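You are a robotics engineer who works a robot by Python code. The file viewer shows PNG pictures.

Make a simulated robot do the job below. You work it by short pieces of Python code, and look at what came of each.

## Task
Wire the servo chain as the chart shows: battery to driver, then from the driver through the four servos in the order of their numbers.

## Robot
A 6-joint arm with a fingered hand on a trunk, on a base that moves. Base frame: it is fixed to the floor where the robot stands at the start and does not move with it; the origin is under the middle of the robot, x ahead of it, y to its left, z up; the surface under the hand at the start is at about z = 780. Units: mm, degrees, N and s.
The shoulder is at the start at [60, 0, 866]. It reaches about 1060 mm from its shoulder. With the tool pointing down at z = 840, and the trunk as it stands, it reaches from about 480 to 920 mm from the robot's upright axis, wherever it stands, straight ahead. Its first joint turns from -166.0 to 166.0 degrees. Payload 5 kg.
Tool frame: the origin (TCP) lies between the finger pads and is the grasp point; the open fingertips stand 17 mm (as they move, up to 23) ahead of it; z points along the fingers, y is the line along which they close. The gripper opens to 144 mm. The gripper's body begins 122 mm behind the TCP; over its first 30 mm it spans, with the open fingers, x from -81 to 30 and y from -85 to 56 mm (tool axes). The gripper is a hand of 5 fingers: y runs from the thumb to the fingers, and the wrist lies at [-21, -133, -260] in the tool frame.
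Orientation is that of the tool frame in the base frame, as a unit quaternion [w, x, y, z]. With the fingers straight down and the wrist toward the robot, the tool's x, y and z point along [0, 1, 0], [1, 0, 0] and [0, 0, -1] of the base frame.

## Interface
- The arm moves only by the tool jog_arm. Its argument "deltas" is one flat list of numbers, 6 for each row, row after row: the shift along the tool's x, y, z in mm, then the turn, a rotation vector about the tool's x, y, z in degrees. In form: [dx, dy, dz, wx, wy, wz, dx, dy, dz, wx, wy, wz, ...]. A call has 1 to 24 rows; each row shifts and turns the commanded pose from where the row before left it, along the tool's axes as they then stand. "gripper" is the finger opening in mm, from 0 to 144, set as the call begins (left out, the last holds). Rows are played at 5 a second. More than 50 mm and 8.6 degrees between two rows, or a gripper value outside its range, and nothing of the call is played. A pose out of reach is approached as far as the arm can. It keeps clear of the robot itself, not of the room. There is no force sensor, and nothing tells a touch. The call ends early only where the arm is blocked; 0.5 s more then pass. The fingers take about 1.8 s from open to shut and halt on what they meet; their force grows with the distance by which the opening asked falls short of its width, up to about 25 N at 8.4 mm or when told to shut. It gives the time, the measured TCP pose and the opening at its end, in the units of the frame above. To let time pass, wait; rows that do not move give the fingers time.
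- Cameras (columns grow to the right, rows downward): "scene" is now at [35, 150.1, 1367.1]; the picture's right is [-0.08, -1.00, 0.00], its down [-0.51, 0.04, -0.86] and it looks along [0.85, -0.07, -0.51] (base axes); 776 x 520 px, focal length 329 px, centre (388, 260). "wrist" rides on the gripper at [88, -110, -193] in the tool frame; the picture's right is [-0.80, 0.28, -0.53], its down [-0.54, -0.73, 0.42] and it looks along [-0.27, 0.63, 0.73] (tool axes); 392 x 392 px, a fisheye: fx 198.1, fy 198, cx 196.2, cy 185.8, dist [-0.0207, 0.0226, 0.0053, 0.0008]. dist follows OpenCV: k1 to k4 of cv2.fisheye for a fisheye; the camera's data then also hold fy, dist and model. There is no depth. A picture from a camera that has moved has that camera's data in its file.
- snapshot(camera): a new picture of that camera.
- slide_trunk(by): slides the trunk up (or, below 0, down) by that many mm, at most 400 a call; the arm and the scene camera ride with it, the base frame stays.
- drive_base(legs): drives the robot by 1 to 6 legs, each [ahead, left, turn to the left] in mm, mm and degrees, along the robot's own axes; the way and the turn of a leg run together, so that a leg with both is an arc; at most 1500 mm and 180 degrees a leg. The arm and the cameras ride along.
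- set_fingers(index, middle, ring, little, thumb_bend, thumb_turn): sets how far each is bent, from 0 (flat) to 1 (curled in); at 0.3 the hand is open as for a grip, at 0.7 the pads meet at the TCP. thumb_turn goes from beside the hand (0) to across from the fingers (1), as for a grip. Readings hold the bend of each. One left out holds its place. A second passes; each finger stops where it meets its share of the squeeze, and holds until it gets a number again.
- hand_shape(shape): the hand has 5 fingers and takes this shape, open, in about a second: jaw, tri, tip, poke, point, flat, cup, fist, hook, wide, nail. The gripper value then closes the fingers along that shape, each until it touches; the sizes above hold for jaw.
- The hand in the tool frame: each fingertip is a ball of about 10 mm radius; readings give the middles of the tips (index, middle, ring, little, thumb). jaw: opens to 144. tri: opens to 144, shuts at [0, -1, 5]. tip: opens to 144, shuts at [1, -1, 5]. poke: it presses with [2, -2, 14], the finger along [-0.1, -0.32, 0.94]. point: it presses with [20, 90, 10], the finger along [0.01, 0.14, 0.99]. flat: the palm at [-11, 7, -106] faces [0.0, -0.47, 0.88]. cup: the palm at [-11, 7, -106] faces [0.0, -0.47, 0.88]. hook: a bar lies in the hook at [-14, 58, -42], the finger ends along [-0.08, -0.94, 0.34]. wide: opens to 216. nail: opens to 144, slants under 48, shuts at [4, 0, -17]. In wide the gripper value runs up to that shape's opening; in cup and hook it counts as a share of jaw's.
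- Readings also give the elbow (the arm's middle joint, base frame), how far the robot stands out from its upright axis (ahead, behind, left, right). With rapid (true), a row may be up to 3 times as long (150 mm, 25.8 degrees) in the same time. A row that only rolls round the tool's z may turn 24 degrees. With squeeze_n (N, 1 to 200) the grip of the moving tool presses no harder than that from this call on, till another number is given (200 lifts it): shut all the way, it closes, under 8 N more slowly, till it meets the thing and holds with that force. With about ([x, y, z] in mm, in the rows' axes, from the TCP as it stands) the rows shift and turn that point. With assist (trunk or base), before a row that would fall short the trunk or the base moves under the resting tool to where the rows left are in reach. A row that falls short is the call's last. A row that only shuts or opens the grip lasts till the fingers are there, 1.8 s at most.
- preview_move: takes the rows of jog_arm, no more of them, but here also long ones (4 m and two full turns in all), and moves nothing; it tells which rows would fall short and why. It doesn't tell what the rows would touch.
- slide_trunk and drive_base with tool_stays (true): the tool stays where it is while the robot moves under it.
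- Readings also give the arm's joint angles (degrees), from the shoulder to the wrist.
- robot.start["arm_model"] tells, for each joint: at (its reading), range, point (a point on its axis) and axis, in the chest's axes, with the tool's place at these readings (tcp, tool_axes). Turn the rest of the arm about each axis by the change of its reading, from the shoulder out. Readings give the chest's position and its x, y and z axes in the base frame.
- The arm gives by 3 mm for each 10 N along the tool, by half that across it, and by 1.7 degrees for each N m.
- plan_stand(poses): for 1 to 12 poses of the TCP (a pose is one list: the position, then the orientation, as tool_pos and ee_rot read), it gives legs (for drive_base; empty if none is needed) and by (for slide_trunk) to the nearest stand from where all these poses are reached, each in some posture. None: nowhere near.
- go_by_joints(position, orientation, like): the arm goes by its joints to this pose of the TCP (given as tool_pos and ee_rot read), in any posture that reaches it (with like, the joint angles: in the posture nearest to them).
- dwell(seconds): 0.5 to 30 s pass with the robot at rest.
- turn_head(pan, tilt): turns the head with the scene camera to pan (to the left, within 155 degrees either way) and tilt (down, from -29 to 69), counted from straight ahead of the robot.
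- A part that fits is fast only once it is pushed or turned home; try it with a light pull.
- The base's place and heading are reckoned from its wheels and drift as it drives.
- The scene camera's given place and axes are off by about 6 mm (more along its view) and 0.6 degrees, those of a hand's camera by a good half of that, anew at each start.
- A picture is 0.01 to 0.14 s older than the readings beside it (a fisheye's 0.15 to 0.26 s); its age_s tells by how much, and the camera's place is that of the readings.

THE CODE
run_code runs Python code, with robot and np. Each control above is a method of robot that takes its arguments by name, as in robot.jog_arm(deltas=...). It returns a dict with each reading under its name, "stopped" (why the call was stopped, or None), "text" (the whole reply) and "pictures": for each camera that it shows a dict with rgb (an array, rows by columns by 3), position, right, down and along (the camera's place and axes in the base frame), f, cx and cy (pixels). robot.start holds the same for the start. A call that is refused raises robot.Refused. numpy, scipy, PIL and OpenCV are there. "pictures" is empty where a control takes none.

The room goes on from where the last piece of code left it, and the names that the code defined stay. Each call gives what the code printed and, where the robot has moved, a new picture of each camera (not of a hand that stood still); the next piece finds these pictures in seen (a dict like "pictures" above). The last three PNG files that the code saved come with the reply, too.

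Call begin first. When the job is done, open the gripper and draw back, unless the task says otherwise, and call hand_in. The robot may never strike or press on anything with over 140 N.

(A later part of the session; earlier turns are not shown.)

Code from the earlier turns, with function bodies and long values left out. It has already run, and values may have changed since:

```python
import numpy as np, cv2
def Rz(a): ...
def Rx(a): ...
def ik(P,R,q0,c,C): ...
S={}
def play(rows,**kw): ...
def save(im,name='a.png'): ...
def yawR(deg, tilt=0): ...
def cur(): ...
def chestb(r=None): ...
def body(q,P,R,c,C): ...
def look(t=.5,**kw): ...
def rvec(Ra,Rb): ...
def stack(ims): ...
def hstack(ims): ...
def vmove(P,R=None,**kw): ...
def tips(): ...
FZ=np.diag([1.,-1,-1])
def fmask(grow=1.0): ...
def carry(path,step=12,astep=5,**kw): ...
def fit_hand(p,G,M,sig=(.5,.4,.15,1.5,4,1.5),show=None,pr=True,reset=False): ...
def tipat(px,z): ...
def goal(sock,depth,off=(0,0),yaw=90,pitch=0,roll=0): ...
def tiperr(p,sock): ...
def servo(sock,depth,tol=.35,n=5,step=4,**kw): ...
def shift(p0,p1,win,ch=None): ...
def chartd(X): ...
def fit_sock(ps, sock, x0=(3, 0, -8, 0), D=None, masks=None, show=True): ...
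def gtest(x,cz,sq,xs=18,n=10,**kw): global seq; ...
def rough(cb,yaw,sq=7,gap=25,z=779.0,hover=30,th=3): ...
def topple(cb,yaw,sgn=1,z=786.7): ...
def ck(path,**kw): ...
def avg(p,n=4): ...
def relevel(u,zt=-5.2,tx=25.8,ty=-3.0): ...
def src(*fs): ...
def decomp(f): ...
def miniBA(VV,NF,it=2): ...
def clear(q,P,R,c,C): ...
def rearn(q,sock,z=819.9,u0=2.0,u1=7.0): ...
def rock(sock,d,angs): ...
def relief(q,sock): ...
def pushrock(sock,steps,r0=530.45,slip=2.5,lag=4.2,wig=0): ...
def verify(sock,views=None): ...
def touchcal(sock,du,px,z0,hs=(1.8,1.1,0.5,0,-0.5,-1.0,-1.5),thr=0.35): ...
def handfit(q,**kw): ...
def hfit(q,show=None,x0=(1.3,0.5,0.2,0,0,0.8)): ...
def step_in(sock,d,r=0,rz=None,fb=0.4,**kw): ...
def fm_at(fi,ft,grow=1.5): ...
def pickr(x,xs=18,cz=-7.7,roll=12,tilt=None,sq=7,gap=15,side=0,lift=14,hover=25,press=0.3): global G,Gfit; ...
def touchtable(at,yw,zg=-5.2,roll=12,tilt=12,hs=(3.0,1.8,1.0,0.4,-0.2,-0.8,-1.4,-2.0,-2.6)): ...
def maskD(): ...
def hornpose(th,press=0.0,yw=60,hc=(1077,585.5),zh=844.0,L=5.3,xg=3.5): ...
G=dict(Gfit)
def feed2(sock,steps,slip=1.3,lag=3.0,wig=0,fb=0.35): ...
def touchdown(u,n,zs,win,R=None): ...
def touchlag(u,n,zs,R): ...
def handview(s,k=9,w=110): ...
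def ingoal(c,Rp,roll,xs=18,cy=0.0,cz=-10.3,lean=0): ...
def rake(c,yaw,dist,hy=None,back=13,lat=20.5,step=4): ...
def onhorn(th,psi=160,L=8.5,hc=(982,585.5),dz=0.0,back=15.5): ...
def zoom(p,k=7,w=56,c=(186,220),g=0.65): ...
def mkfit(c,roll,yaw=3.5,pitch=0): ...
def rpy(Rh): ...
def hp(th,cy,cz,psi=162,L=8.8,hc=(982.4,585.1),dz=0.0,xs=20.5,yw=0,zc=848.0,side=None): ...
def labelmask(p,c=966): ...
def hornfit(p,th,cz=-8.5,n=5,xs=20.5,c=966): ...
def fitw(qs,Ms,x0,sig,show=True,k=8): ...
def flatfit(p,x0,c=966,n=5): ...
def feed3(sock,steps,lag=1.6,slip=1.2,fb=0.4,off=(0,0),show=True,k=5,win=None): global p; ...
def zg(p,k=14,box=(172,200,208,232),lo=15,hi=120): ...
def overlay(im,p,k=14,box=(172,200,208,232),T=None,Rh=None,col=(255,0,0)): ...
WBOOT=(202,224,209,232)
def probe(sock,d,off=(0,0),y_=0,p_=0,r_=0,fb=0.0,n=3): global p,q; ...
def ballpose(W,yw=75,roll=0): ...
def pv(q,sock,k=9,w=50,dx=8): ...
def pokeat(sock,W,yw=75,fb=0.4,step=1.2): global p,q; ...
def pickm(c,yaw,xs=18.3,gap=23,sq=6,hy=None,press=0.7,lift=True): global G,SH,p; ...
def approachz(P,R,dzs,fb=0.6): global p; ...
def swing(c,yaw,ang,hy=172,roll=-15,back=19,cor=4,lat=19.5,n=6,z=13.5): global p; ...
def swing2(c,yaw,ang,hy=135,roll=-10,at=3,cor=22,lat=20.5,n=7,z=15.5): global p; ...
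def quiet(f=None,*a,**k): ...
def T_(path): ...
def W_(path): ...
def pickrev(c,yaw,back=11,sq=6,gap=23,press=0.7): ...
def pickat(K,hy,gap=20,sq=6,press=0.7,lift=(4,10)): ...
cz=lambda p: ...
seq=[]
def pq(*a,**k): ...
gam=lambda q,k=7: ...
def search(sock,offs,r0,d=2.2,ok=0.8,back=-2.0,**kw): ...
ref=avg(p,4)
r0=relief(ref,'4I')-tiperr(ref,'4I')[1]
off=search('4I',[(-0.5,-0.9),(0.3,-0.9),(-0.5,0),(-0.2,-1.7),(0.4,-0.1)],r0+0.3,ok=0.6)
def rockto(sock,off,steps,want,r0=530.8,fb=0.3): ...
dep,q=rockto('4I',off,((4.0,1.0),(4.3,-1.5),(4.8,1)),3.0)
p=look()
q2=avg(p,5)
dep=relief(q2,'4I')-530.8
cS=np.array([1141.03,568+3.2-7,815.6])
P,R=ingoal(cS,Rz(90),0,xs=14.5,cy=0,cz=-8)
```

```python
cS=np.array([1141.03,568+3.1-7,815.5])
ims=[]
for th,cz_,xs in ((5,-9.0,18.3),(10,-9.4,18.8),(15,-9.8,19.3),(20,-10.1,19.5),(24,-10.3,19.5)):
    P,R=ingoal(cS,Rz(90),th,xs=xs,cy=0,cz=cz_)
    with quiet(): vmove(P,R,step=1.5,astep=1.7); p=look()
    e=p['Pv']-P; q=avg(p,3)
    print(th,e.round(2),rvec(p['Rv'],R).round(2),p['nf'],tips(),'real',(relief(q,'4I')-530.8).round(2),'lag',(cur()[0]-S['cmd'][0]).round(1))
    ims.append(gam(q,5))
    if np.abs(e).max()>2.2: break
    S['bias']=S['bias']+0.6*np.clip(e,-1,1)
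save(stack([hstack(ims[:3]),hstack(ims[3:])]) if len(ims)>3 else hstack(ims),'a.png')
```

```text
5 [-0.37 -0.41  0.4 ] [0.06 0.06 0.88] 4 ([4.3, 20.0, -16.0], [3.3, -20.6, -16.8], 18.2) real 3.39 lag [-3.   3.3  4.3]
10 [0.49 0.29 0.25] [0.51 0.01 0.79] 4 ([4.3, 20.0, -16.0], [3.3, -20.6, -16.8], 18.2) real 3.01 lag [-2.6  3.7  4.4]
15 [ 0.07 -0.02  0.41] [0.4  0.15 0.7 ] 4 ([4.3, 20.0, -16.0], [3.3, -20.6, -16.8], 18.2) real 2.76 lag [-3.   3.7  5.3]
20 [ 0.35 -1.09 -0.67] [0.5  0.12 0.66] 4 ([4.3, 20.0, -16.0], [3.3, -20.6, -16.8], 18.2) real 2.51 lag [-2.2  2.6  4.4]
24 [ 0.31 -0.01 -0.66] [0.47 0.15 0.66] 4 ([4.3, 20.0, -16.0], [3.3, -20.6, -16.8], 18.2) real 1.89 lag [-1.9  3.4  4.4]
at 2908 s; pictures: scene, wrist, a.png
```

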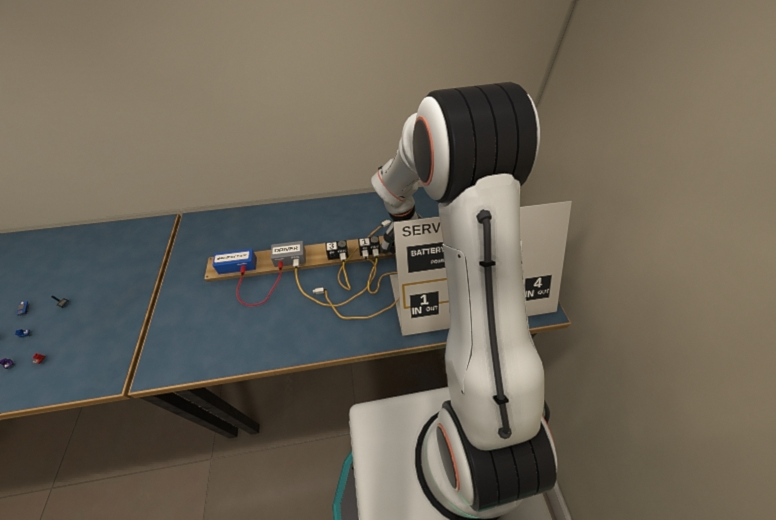

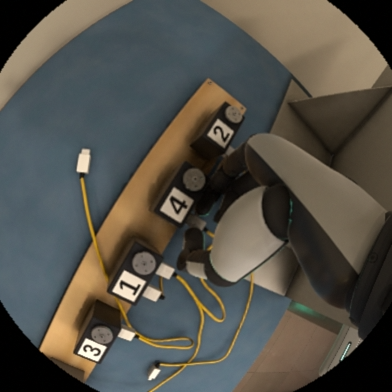

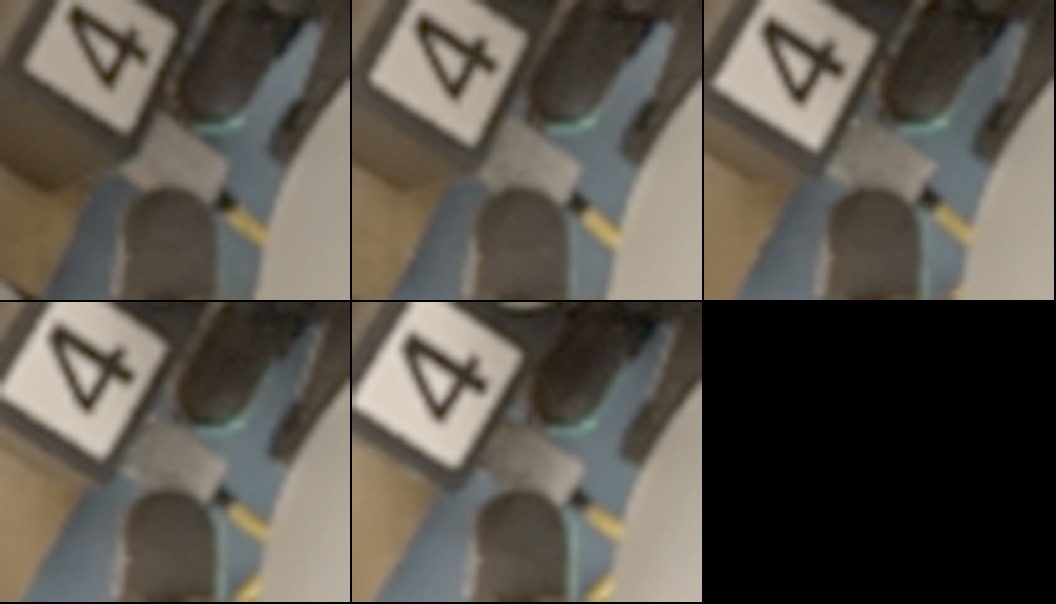

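```python
q=avg(p,8)
o=fit_sock([q],'4I',x0=(3,0,0,0),masks=[fmask(1.5)])
c_,Rp_=o[0],o[1]
print('in hand',(p['Rv'].T@(c_-p['Pv'])).round(2),rpy(p['Rv'].T@Rp_).round(1))
save(hstack([pv(q2,'4I',dx=0),pv(q,'4I',dx=0)]),'a.png')
```

```text
4I depth -1.01 yaw 0.5 pitch -16.1 roll -5.8 off -0.45 -0.06
in hand [15.75 -0.   -8.99] [ 29.7  -1.7 -15.6]
at 2908 s; pictures: f.png, a.png
```

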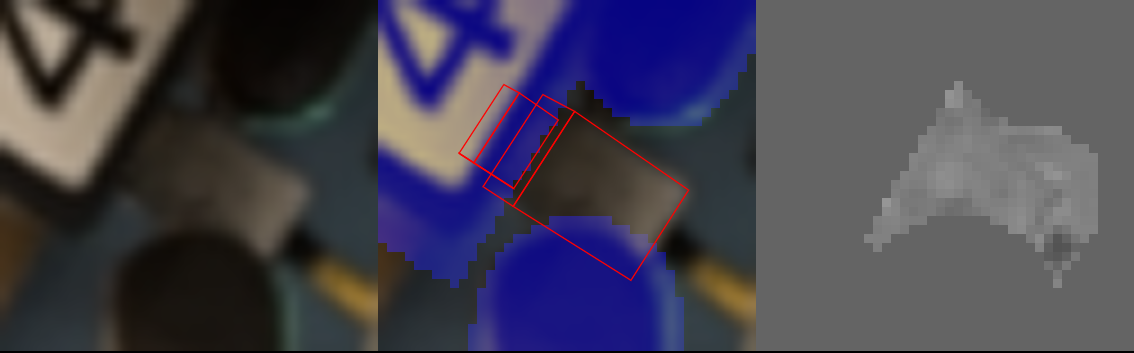

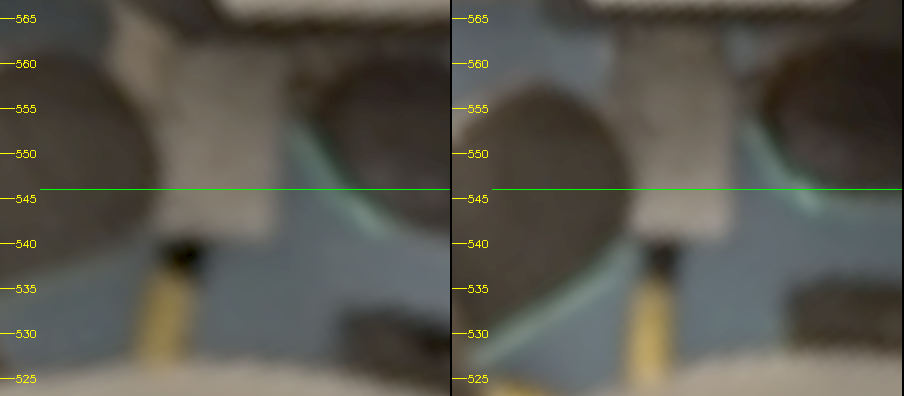

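```python
ims=[gam(q,6)]; q_open=q
for sq in (2.5,5,8):
    play([[0]*6],gripper=0,squeeze_n=sq); p=look(); q=avg(p,4)
    print(sq,tips(),(p['Pv']-P).round(2),rvec(p['Rv'],R).round(2),'boot',shift(q_open,q,WBOOT).round(2))
    ims.append(gam(q,6))
save(stack([hstack(ims[:2]),hstack(ims[2:])]),'a.png')
save(hstack([pv(q_open,'4I',dx=0),pv(q,'4I',dx=0)]),'b.png')
```

```text
2.5 ([3.2, 15.1, -15.7], [3.3, -17.6, -18.1], 10.4) [ 0.32  0.14 -0.5 ] [0.49 0.16 0.64] boot [-0.32 -1.12]
5 ([3.8, 15.0, -16.3], [2.6, -15.8, -17.8], 9.7) [ 0.21  0.06 -0.37] [0.54 0.17 0.67] boot [-0.37 -1.22]
8 ([3.8, 15.0, -16.3], [2.6, -15.8, -17.8], 9.7) [ 0.25  0.07 -0.33] [0.54 0.16 0.67] boot [-0.28 -1.2 ]
at 2912 s; pictures: scene, wrist, a.png, b.png
```

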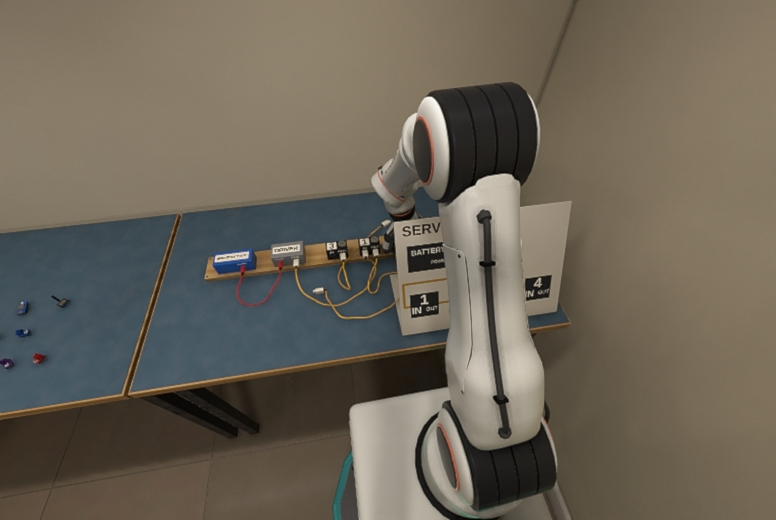

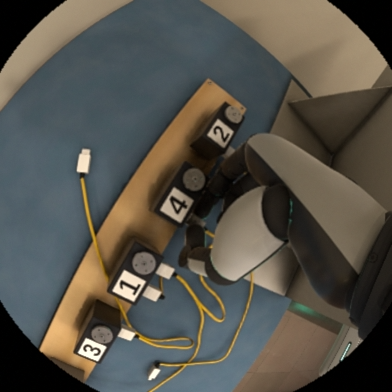

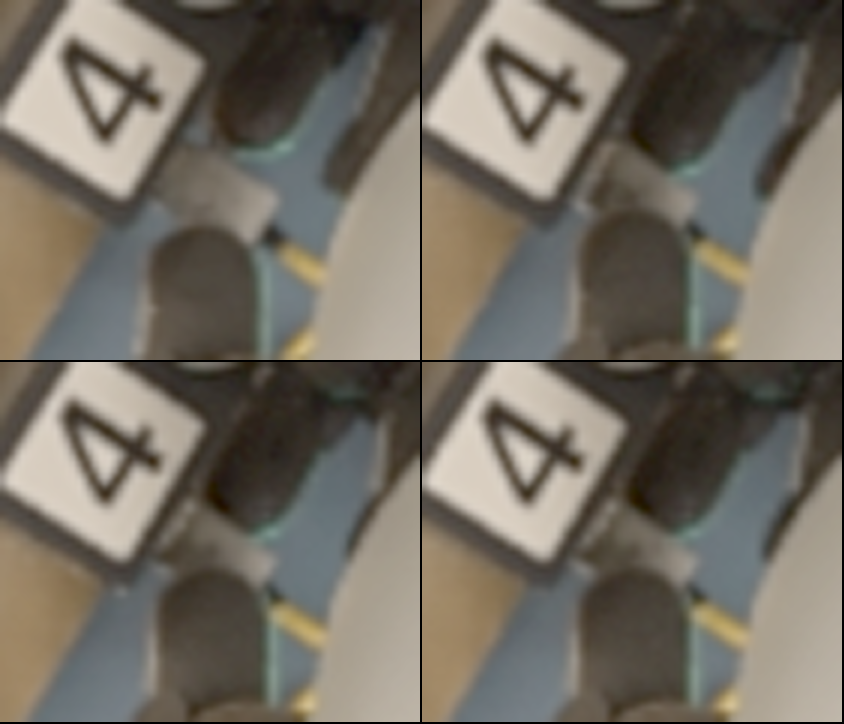

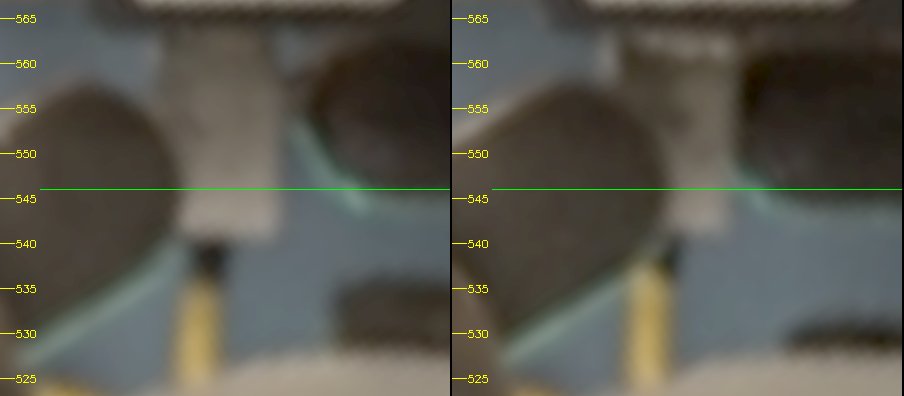

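```python
ims=[]; qs=[q]
for dn,dz in ((-1.5,0),(-3,0),(-4.5,0)):
    with quiet(): vmove(P+[0,dn,dz],R,step=1.2); p=look()
    q=avg(p,4); qs.append(q)
    print(dn,(p['Pv']-P).round(2),rvec(p['Rv'],R).round(2),tips(),'boot',shift(qs[0],q,WBOOT).round(2))
    ims.append(gam(q,6))
save(hstack(ims),'a.png')
```

```text
-1.5 [-0.16 -0.14 -0.08] [0.43 0.23 0.63] ([3.8, 15.0, -16.3], [2.6, -15.8, -17.8], 9.6) boot [-0.02 -0.03]
-3 [ 0.19 -2.66  0.57] [0.59 0.14 0.63] ([4.8, 14.4, -16.2], [4.0, -15.4, -17.5], 8.1) boot [-0.41  0.09]
-4.5 [ 0.26 -4.28 -0.43] [0.55 0.15 0.64] ([4.8, 14.4, -16.2], [3.5, -14.8, -17.1], 7.7) boot [ 0.1  -0.29]
at 2915 s; pictures: scene, wrist, a.png
```

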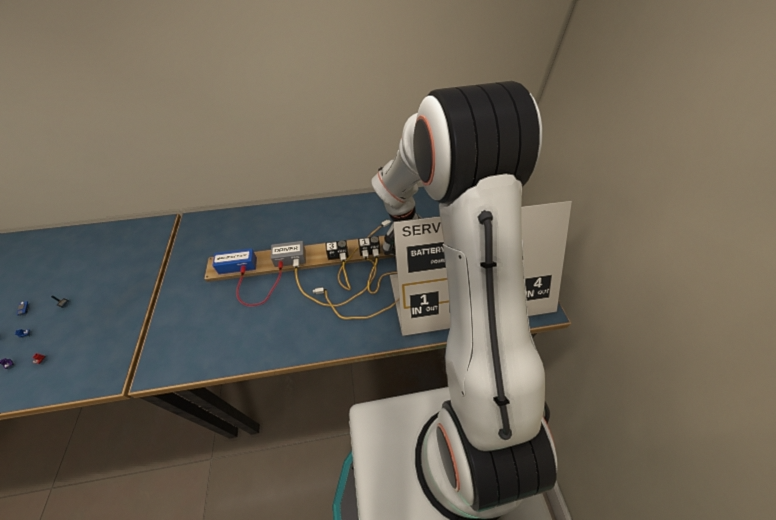

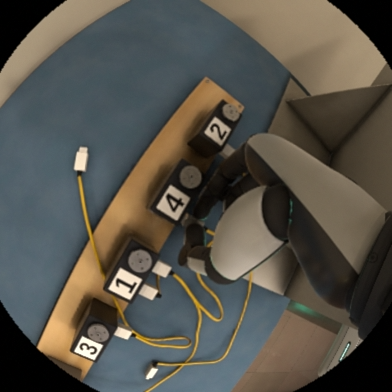

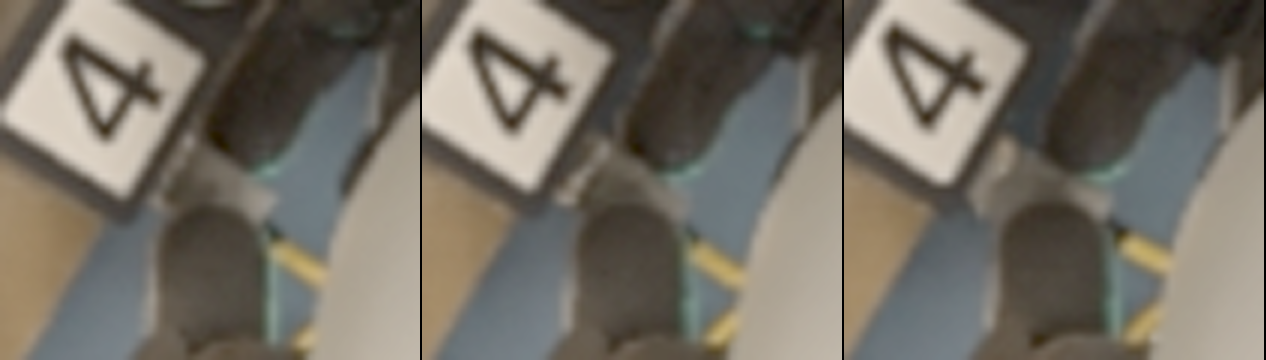

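```python
S['th']=4
with quiet():
    vmove(P+[0,-5.5,6],R,step=2); vmove(P+[2,-6,25],R,step=4); vmove(P+[5,-4,55],R,step=5); p=look()
print(tips(),p['Pv'].round(1),p['nf'])
q=avg(p,6)
save(cv2.resize((255*(q['rgb'][195:240,165:220]/255.)**0.6).astype(np.uint8),None,fx=16,fy=16,interpolation=cv2.INTER_CUBIC),'a.png')
src(maskD); src(fmask)
```

```text
([4.4, 14.5, -15.5], [2.9, -14.6, -18.0], 6.9) [1141.7  539.5  860.6] 4
def maskD () :
    _=tips(); fi=_0; ft=_1; _=_2; return fingermask(((np.array(fi)+FOFF)+(0, 3.0, 0)),(np.array(ft)+FOFF),1.6)
def fmask (grow=1.0) :
    _=tips(); fi=_0; ft=_1; _=_2; fi=np.array(fi); ft=np.array(ft); if_false (S['r']['shape']!='nail') ->L222; if_false (fi[2]>-8) ->L222; return fingermask((fi+FOFF),(ft+FOFF),grow); L222:; fi=(fi+FOFF); ft=(ft+FOFF); pc=handcam(V[0]); m=np.zeros((1568, 1568),np.uint8); seg=<L50:<np.linspace(0,1,12)>; t=next(np.linspace(0,1,12)) else L388; X=(a+((b-a)*t)); uv=proj(pc,X)[0]; r=((((r0+((r1-r0)*t))/np.linalg.norm((X-CAMP)))*198)+grow); cv2.circle(m,(int((uv[0]*64)),int((uv[1]*64))),int((r*64)),1,-1,cv2.LINE_8,4); goto L50; L388:; return None>; seg(fi,(fi+(2, 28, -7)),9,10); seg((fi+(2, 28, -7)),(fi+(6, 48, -38)),10,11); seg(ft,(ft+(0, -34, -9)),10.3,11); seg((ft+(0, -34, -9)),(ft+(0, -40, -60)),13,17); return (m.reshape(392,4,392,4).mean((1, 3))>0.4)
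at 2920 s; pictures: scene, wrist, a.png
```

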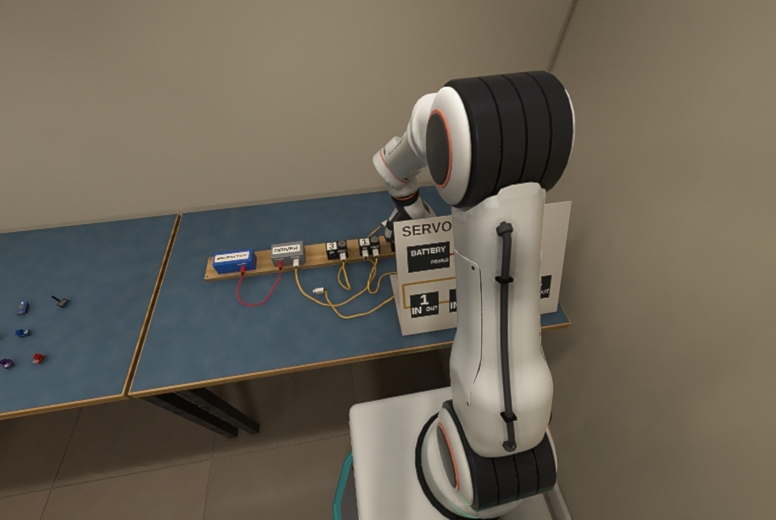

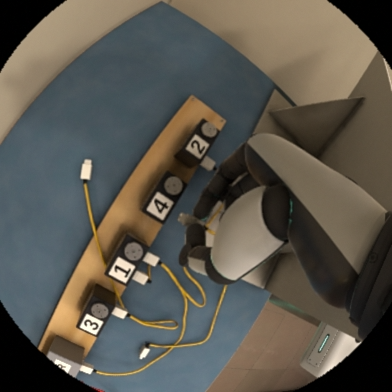

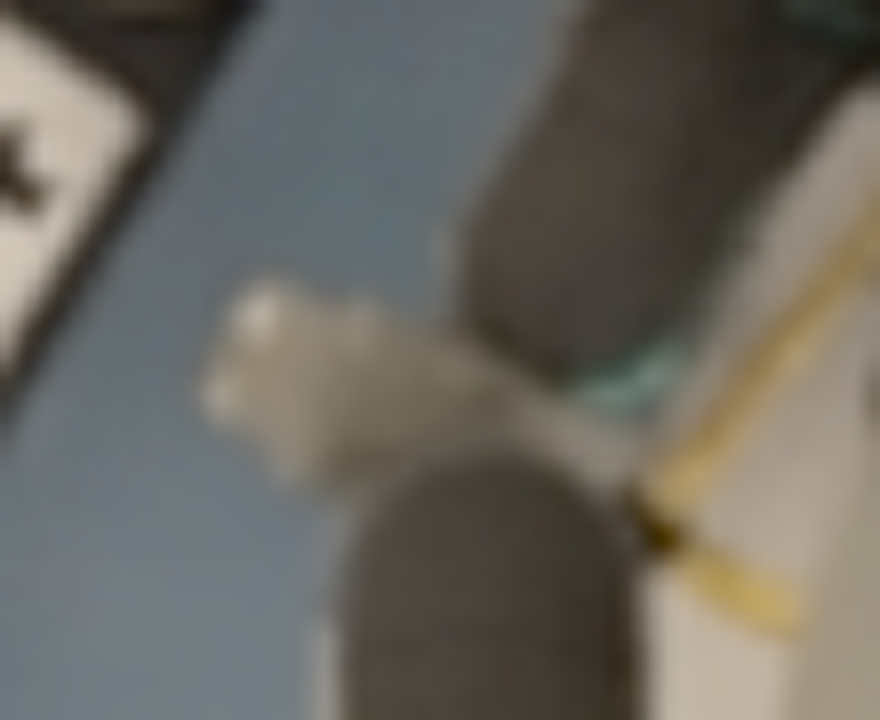

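```python
with quiet():
    ok=carry([((1110,560,885),R),((1060,640,890),R)],step=8,astep=3); p=look()
print(ok,tips(),p['Pv'].round(1),p['nf'])
q=avg(p,8); sh=[]
for th in (24,40,55,75):
    Gf=mkfit((19.5,0,-10),th,yaw=0)
    c_,R_=fit_hand(q,Gf,Gf['M'],sig=(2,2,1.5,15,8,6),show=sh,pr=True)
    print('   ',th,c_.round(2),rpy(R_).round(1))
save(stack(sh),'f.png')
```

```text
True ([4.4, 14.5, -15.5], [3.9, -14.8, -17.5], 6.5) [1058.  639.  892.] 4
  hand [ 12.28   2.87  27.03  24.85 -24.24  10.49] tip [ 36.47 -19.28 -41.69] px [181.68 214.17] [186.52 216.87] rms 12.6 con 20
    24 [ 30.19 -17.52 -39.15] [  1.6  15.1 -21.7]
  hand [ 18.39  -6.1   36.67 -22.08 -32.27 -11.14] tip [ 41.06 -25.61 -52.62] px [180.86 213.47] [185.35 216.09] rms 15.2 con 20
    40 [ 35.26 -23.52 -49.32] [ 58.3 -16.4 -30.1]
  hand [ 16.13 -13.24  30.36  -3.87 -26.54 -14.28] tip [ 39.58 -22.69 -48.17] px [180.97 213.23] [185.51 216.2 ] rms 15.5 con 20
    55 [ 33.53 -21.01 -45.08] [ 55.5 -14.7 -26.6]
  hand [ 12.08 -19.18  22.82  23.15  -3.24 -13.75] tip [ 37.91 -15.82 -39.74] px [180.64 211.03] [185.6 215.6] rms 15.9 con 20
    75 [ 31.12 -16.21 -38.08] [ 51.1 -12.7  -6. ]
at 2925 s; pictures: scene, wrist, f.png
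```

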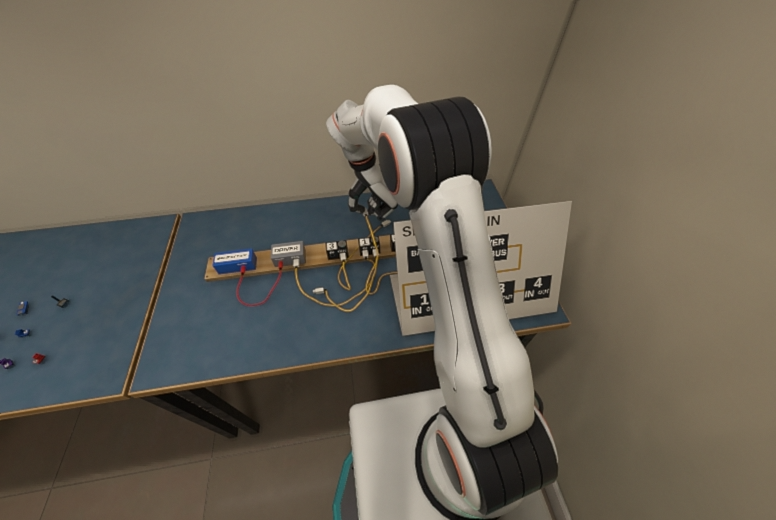

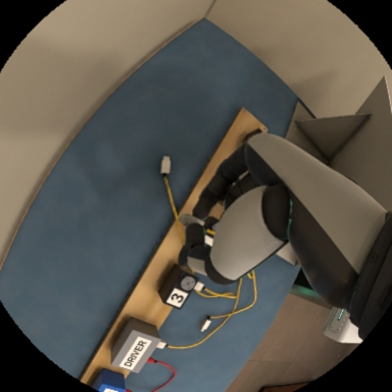

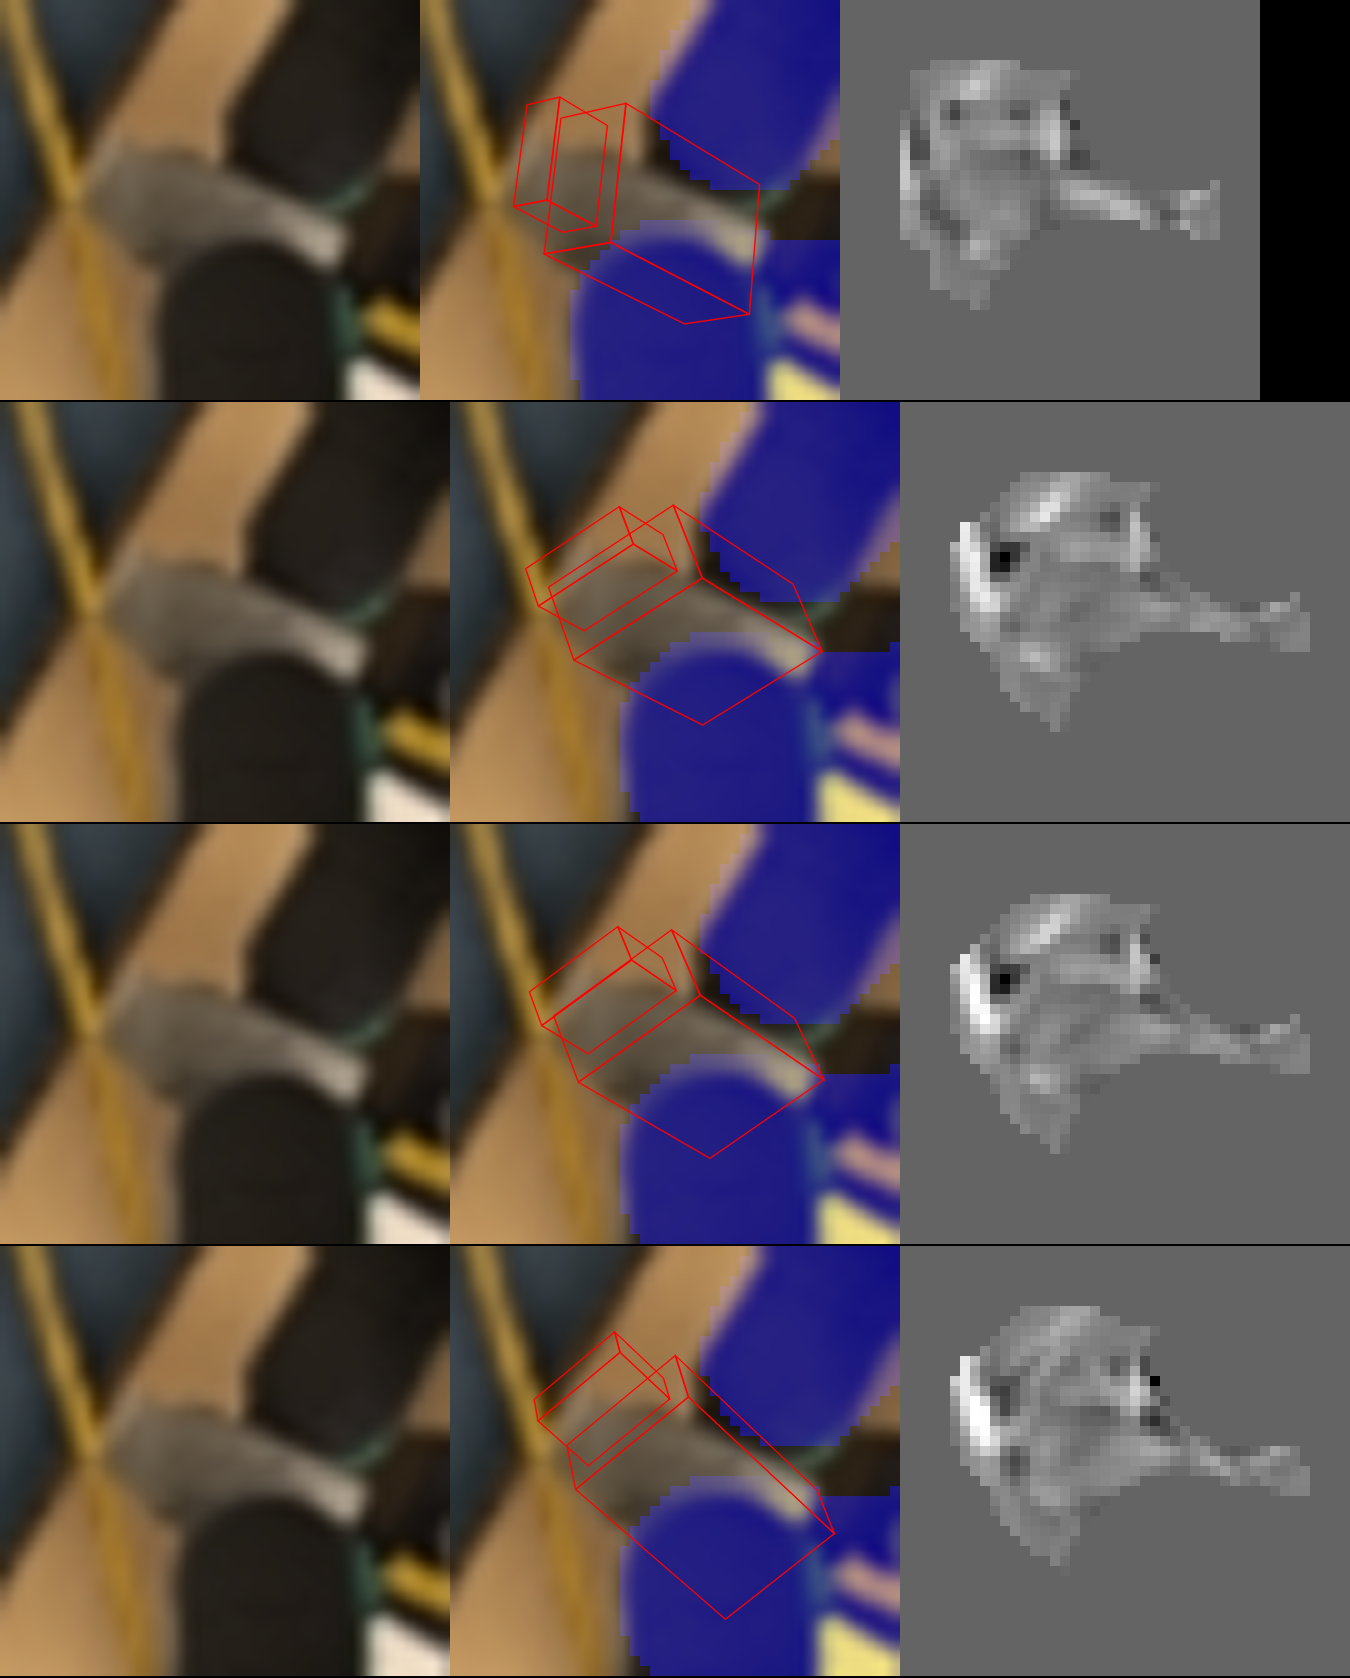

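```python
Rr=lambda y,r=24: yawR(y)@Rx(r)
print(W_([(np.array(a)-S['bias'],b) for a,b in [((1010,660,880),Rr(100,15)),((985,705,840),Rr(120,10)),((935,728,815),Rr(138,15)),((905,738,790),Rr(142,20))]]))
with quiet():
    ok=carry([((1010,660,880),Rr(100,15)),((985,705,840),Rr(120,10)),((935,728,815),Rr(138,15))],step=8,astep=3); p=look()
print(ok,tips(),p['Pv'].round(1),p['nf'])
q=avg(p,8); sh=[]
for th in (24,45,65,85):
    Gf=mkfit((19.5,0,-10),th,yaw=0)
    c_,R_=fit_hand(q,Gf,Gf['M'],sig=(2,2,1.0,15,8,6),show=sh,pr=True)
    print('   ',th,c_.round(2),rpy(R_).round(1))
save(stack(sh),'f.png')
```

```text
(True, 0.0, {})
True ([5.1, 14.6, -15.7], [3.9, -14.8, -17.5], 7.2) [931.8 727.4 817. ] 5
  hand [-0.29  3.05 -1.11 37.41  5.25 -0.89] tip [26.11 -1.81 -5.77] px [179.25 216.17] [184.55 219.23] rms 5.7 con 72
    24 [19.14 -1.97 -6.38] [-13.3  -2.5   4.6]
  hand [0.63 0.94 0.7  3.36 0.36 7.01] tip [26.96 -3.06 -7.85] px [179.11 216.14] [184.68 218.67] rms 4.8 con 66
    45 [20.01 -2.47 -8.46] [41.6  7.   0.6]
  hand [ 0.46  0.89  0.61 23.27 -0.51  7.26] tip [26.78 -2.77 -7.3 ] px [179.11 216.15] [184.67 218.68] rms 4.8 con 66
    65 [19.83 -2.2  -7.97] [41.6  7.2  1. ]
  hand [-0.9   3.09  0.94 42.91 21.42 17.5 ] tip [23.14  2.93  2.34] px [179.5  216.24] [184.7  219.08] rms 4.9 con 71
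    85 [16.91  1.65 -0.57] [39.5  7.8 25.9]
at 2932 s; pictures: scene, wrist, f.png
```

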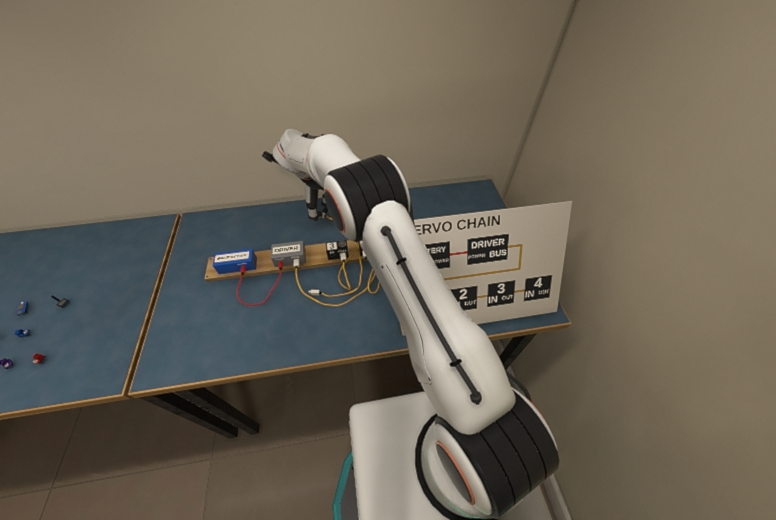

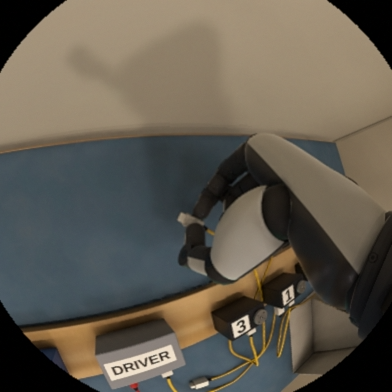

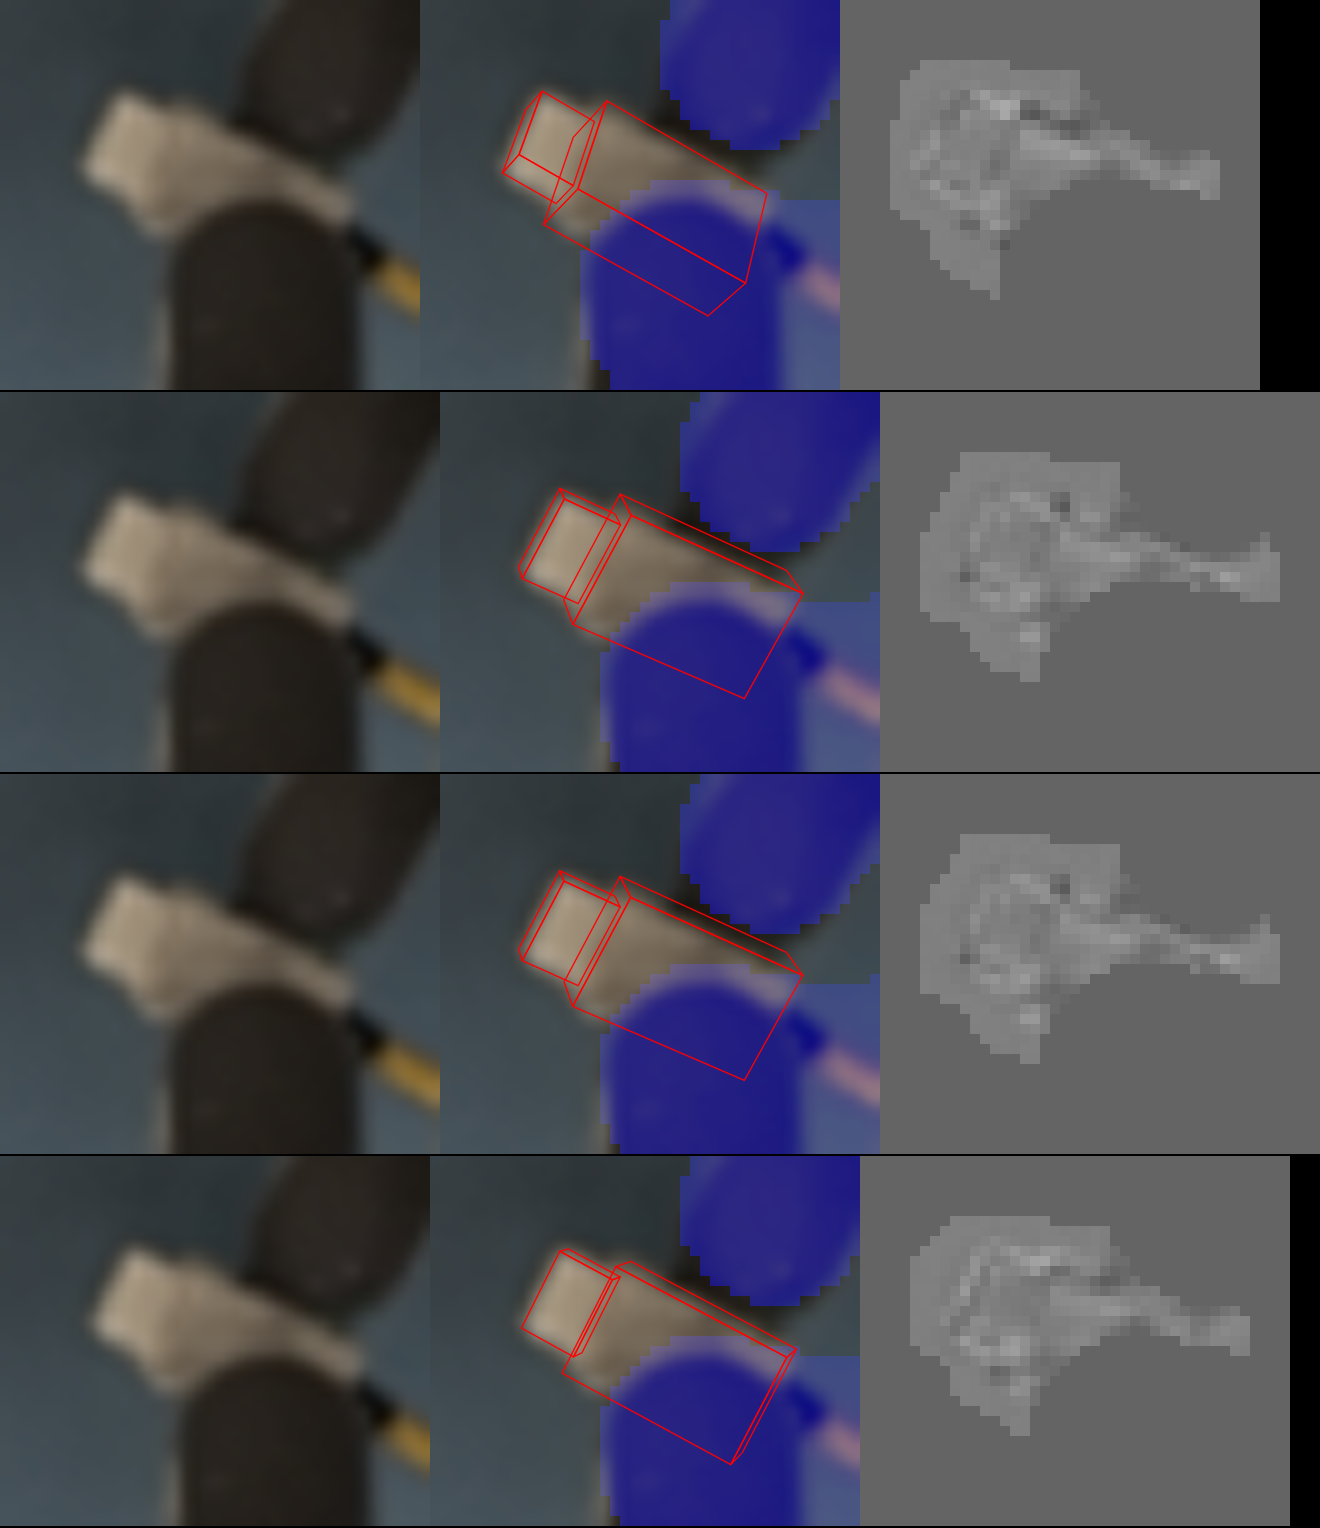

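```python
QS=[q]; ims=[]
big=lambda q:cv2.resize((255*(q['rgb'][200:235,170:212]/255.)**0.7).astype(np.uint8),None,fx=10,fy=10,interpolation=cv2.INTER_CUBIC)
ims.append(big(q))
for y,r in ((138,-5),(138,-25),(165,-25),(165,20)):
    with quiet():
        ok=carry([((935,725,835),Rr(y,r))],step=8,astep=3); p=look()
    q=avg(p,8); QS.append(q); ims.append(big(q)); sh=[]
    Gf=mkfit((20,-2.4,-8.3),42,yaw=7)
    c_,R_=fit_hand(q,Gf,Gf['M'],sig=(2,2,1.0,15,8,6),show=sh,pr=False)
    print(ok,y,r,tips(),c_.round(2),rpy(R_).round(1),Gf['px'].round(2))
save(stack([hstack(ims[:3]),hstack(ims[3:])]),'a.png')
```

```text
True 138 -5 ([5.1, 14.6, -15.7], [3.9, -14.8, -17.5], 7.2) [20.28 -2.57 -9.16] [43.   8.1 -1.4] [179.14 216.07]
True 138 -25 ([5.1, 14.6, -15.7], [3.9, -14.8, -17.5], 7.2) [ 20.37  -3.66 -11.4 ] [41.6  6.6 -9.2] [179.94 216.39]
True 165 -25 ([4.7, 14.3, -14.3], [3.9, -14.8, -17.5], 5.9) [20.47 -3.18 -9.62] [37.   5.9 -2.7] [179.16 216.14]
True 165 20 ([4.7, 14.3, -14.3], [3.9, -14.8, -17.5], 5.9) [19.42 -2.15 -7.42] [38.   7.7  3.8] [179.14 216.45]
at 2944 s; pictures: scene, wrist, a.png
```

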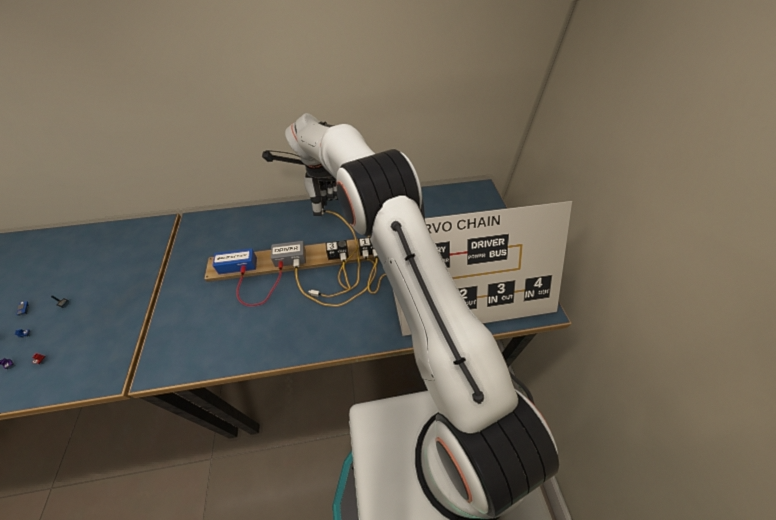

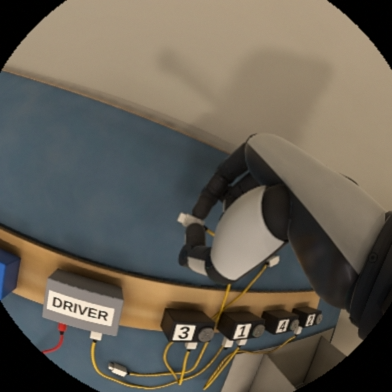

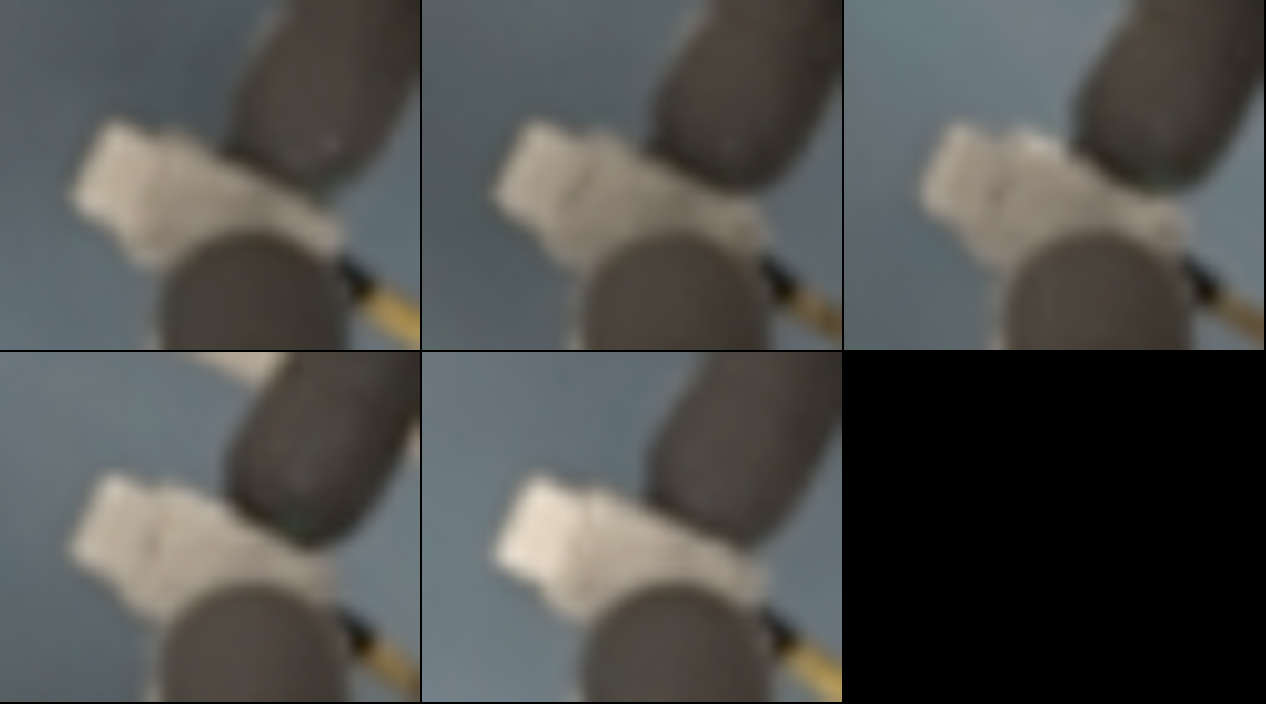

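```python
G['px']=np.array([179.14,216.2]); G['T']=tipat(G['px'],-10.0); G['R']=Rx(-40)@FZ@Rz(7); print(G['T'].round(2))
P,R=goal('2O',-4); print(P.round(1),R.round(2))
path=[((965,650,920),Rr(135,10)),((995,590,990),Rr(125,10)),((1000,540,1020),Rr(120,10)),((1060,555,965),Rr(100,15)),((1120,560,920),Rr(90,20)),((1200,562,905),Rr(87,30)),(P+[0,12,75],R),(P+[0,0,45],R),(P,R)]
ok,L=ck([(np.array(a)-S['bias'],b) for a,b in path]); print('\n'.join(L))
for d in (-4,3):
    P_,R_=goal('2O',d)
    for nm,v,r in (('tip',(4.7,14.3,-15),10),('dip',(6.7,42.3,-22),10.5),('pip',(10.7,62.3,-53),11),('thumb',(3.9,-14.8,-17.5),10.3),('lit',(-72,40,-65),0),('litk',(-82,56,-122),0),('litk2',(-82,30,-95),0)):
        w=P_+R_@np.array(v); print(d,nm,w.round(1),'chart',chartd(np.array([w])).round(1))
```

```text
[ 27.6   -4.35 -10.  ]
[1259.6  537.   805.7] [[ 0.12  0.76 -0.64]
 [ 0.99 -0.09  0.08]
 [ 0.   -0.64 -0.77]]
[967. 646. 916.] q [-22.  36.  85. -48.  62.  68.] err 0.0 jump 13
  [997. 586. 986.] q [-22.  23.  94. -50.  71.  72.] err 0.0 jump 7
  [1002.  536. 1016.] q [-24.  15. 100. -52.  76.  76.] err 0.0 jump 8
  [1062.  551.  961.] q [-15.  21. 100. -46.  75.  86.] err 0.0 jump 6
  [1122.  556.  916.] q [ -7.  24. 102. -39.  68.  89.] err 0.0 jump 9
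  [1202.  558.  901.] q [  7.  25. 102. -25.  62.  75.] err 0.0 jump 8
  [1262.  545.  877.] q [ 19.  29. 102. -12.  59.  60.] err 0.0 jump 15
  [1262.  533.  847.] q [ 19.  30. 105. -10.  54.  61.] err 0.0 jump 5
  [1262.  533.  802.] q [ 19.  35. 105.  -8.  48.  62.] err 0.0 jump 6
  {'table': (14, 'knuckles'), 'board': (26, 'palm'), 'wall': (69, 'knuckles'), 'rwall': (174, 'knuckles'), 'chart': (0, 'palm')} False
-4 tip [1280.6  539.1  808. ] chart [49.4]
-4 dip [1306.6  538.   795.4] chart [43.5]
-4 pip [1342.   537.6  806.3] chart [47.2]
-4 thumb [1259.9  540.9  828.7] chart [63.3]
-4 lit [1322.7  456.7  829.8] chart [45.8]
-4 litk [1370.   440.8  863.2] chart [70.]
-4 litk2 [1333.   445.3  859.2] chart [75.2]
3 tip [1280.6  546.1  808. ] chart [55.6]
3 dip [1306.6  545.   795.4] chart [50.3]
3 pip [1342.   544.6  806.3] chart [53.5]
3 thumb [1259.9  547.9  828.7] chart [68.4]
3 lit [1322.7  463.7  829.8] chart [45.8]
3 litk [1370.   447.8  863.2] chart [70.]
3 litk2 [1333.   452.3  859.2] chart [75.2]
at 2944 s; pictures: none, as the robot has not moved
```

```python
path=[((965,650,920),Rr(135,10)),((995,590,990),Rr(125,10)),((1000,545,1020),Rr(120,10)),((1060,565,965),Rr(100,15)),((1120,575,915),Rr(90,20)),((1200,575,895),Rr(87,30)),(P+[0,25,70],R),(P+[0,0,45],R)]
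print(W_([(np.array(a)-S['bias'],b) for a,b in path+[(P,R)]]))
S['th']=3.5
with quiet(): ok=carry(path[:5],step=10,astep=3); p=look()
print(ok,tips(),p['Pv'].round(1))
sc=robot.snapshot(camera='scene')['pictures']['scene']['rgb']
save(cv2.resize(sc[180:340,260:460],None,fx=4,fy=4,interpolation=cv2.INTER_CUBIC),'a.png')
```

```text
(False, 0.0, {'chart': (0, 'palm')})
True ([4.3, 13.6, -14.9], [3.9, -14.8, -17.5], 5.9) [1120.2  573.6  917.2]
at 2956 s; pictures: scene, wrist, a.png
```

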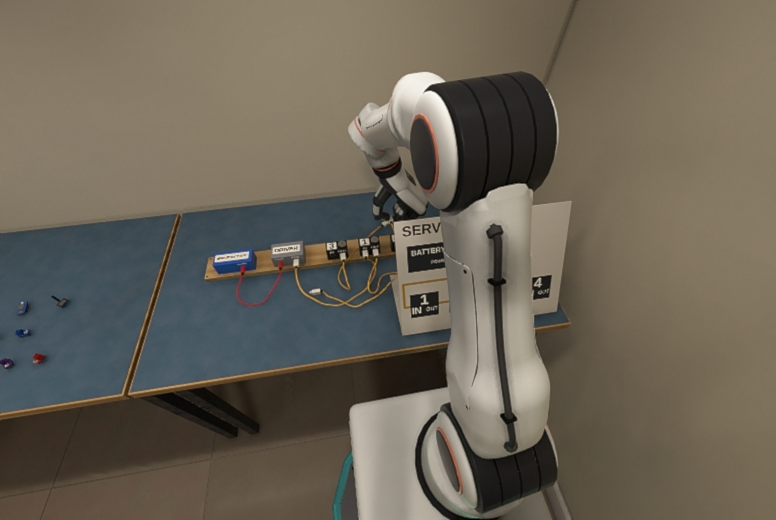

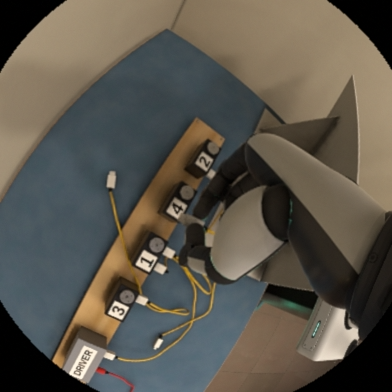

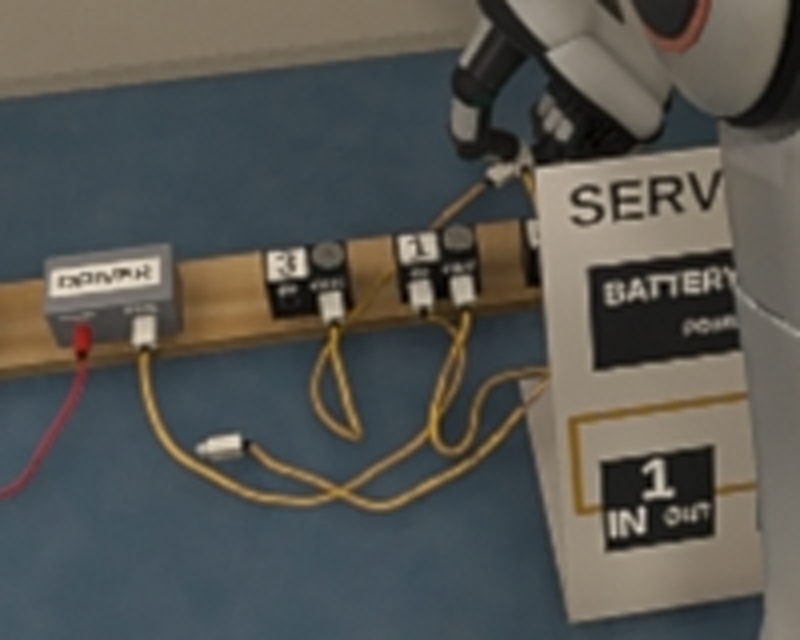

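```python
c0,C0=chestb(); qq=np.array(S['r']['joint angles'])
for a,b in path[5:]+[(P+[0,0,25],R),(P,R)]:
    qq,e=ik(np.array(a,float),b,qq,c0,C0); qq,e=ik(np.array(a,float),b,qq,c0,C0)
    sp=body(qq,np.array(a,float),b,c0,C0); d=[(round(float(chartd(np.array([s[0]]))[0]-s[1])),s[2],s[0].round()) for s in sp]; d.sort(key=lambda t:t[0])
    print(np.round(a),d[:2])
```

```text
[1200  575  895] [(42, 'palm', array([1235.,  550., 1027.])), (48, 'palm', array([1223.,  553., 1077.]))]
[1260.  562.  876.] [(25, 'palm', array([1312.,  534., 1051.])), (35, 'palm', array([1315.,  532., 1000.]))]
[1260.  537.  851.] [(3, 'palm', array([1312.,  509., 1026.])), (7, 'wrist', array([1318.,  508., 1066.]))]
[1260.  537.  831.] [(3, 'wrist', array([1318.,  508., 1046.])), (8, 'flange', array([1318.,  508., 1046.]))]
[1260.  537.  806.] [(4, 'wrist', array([1320.,  508., 1056.])), (9, 'wrist', array([1318.,  508., 1021.]))]
at 2956 s; pictures: none, as the robot has not moved
```

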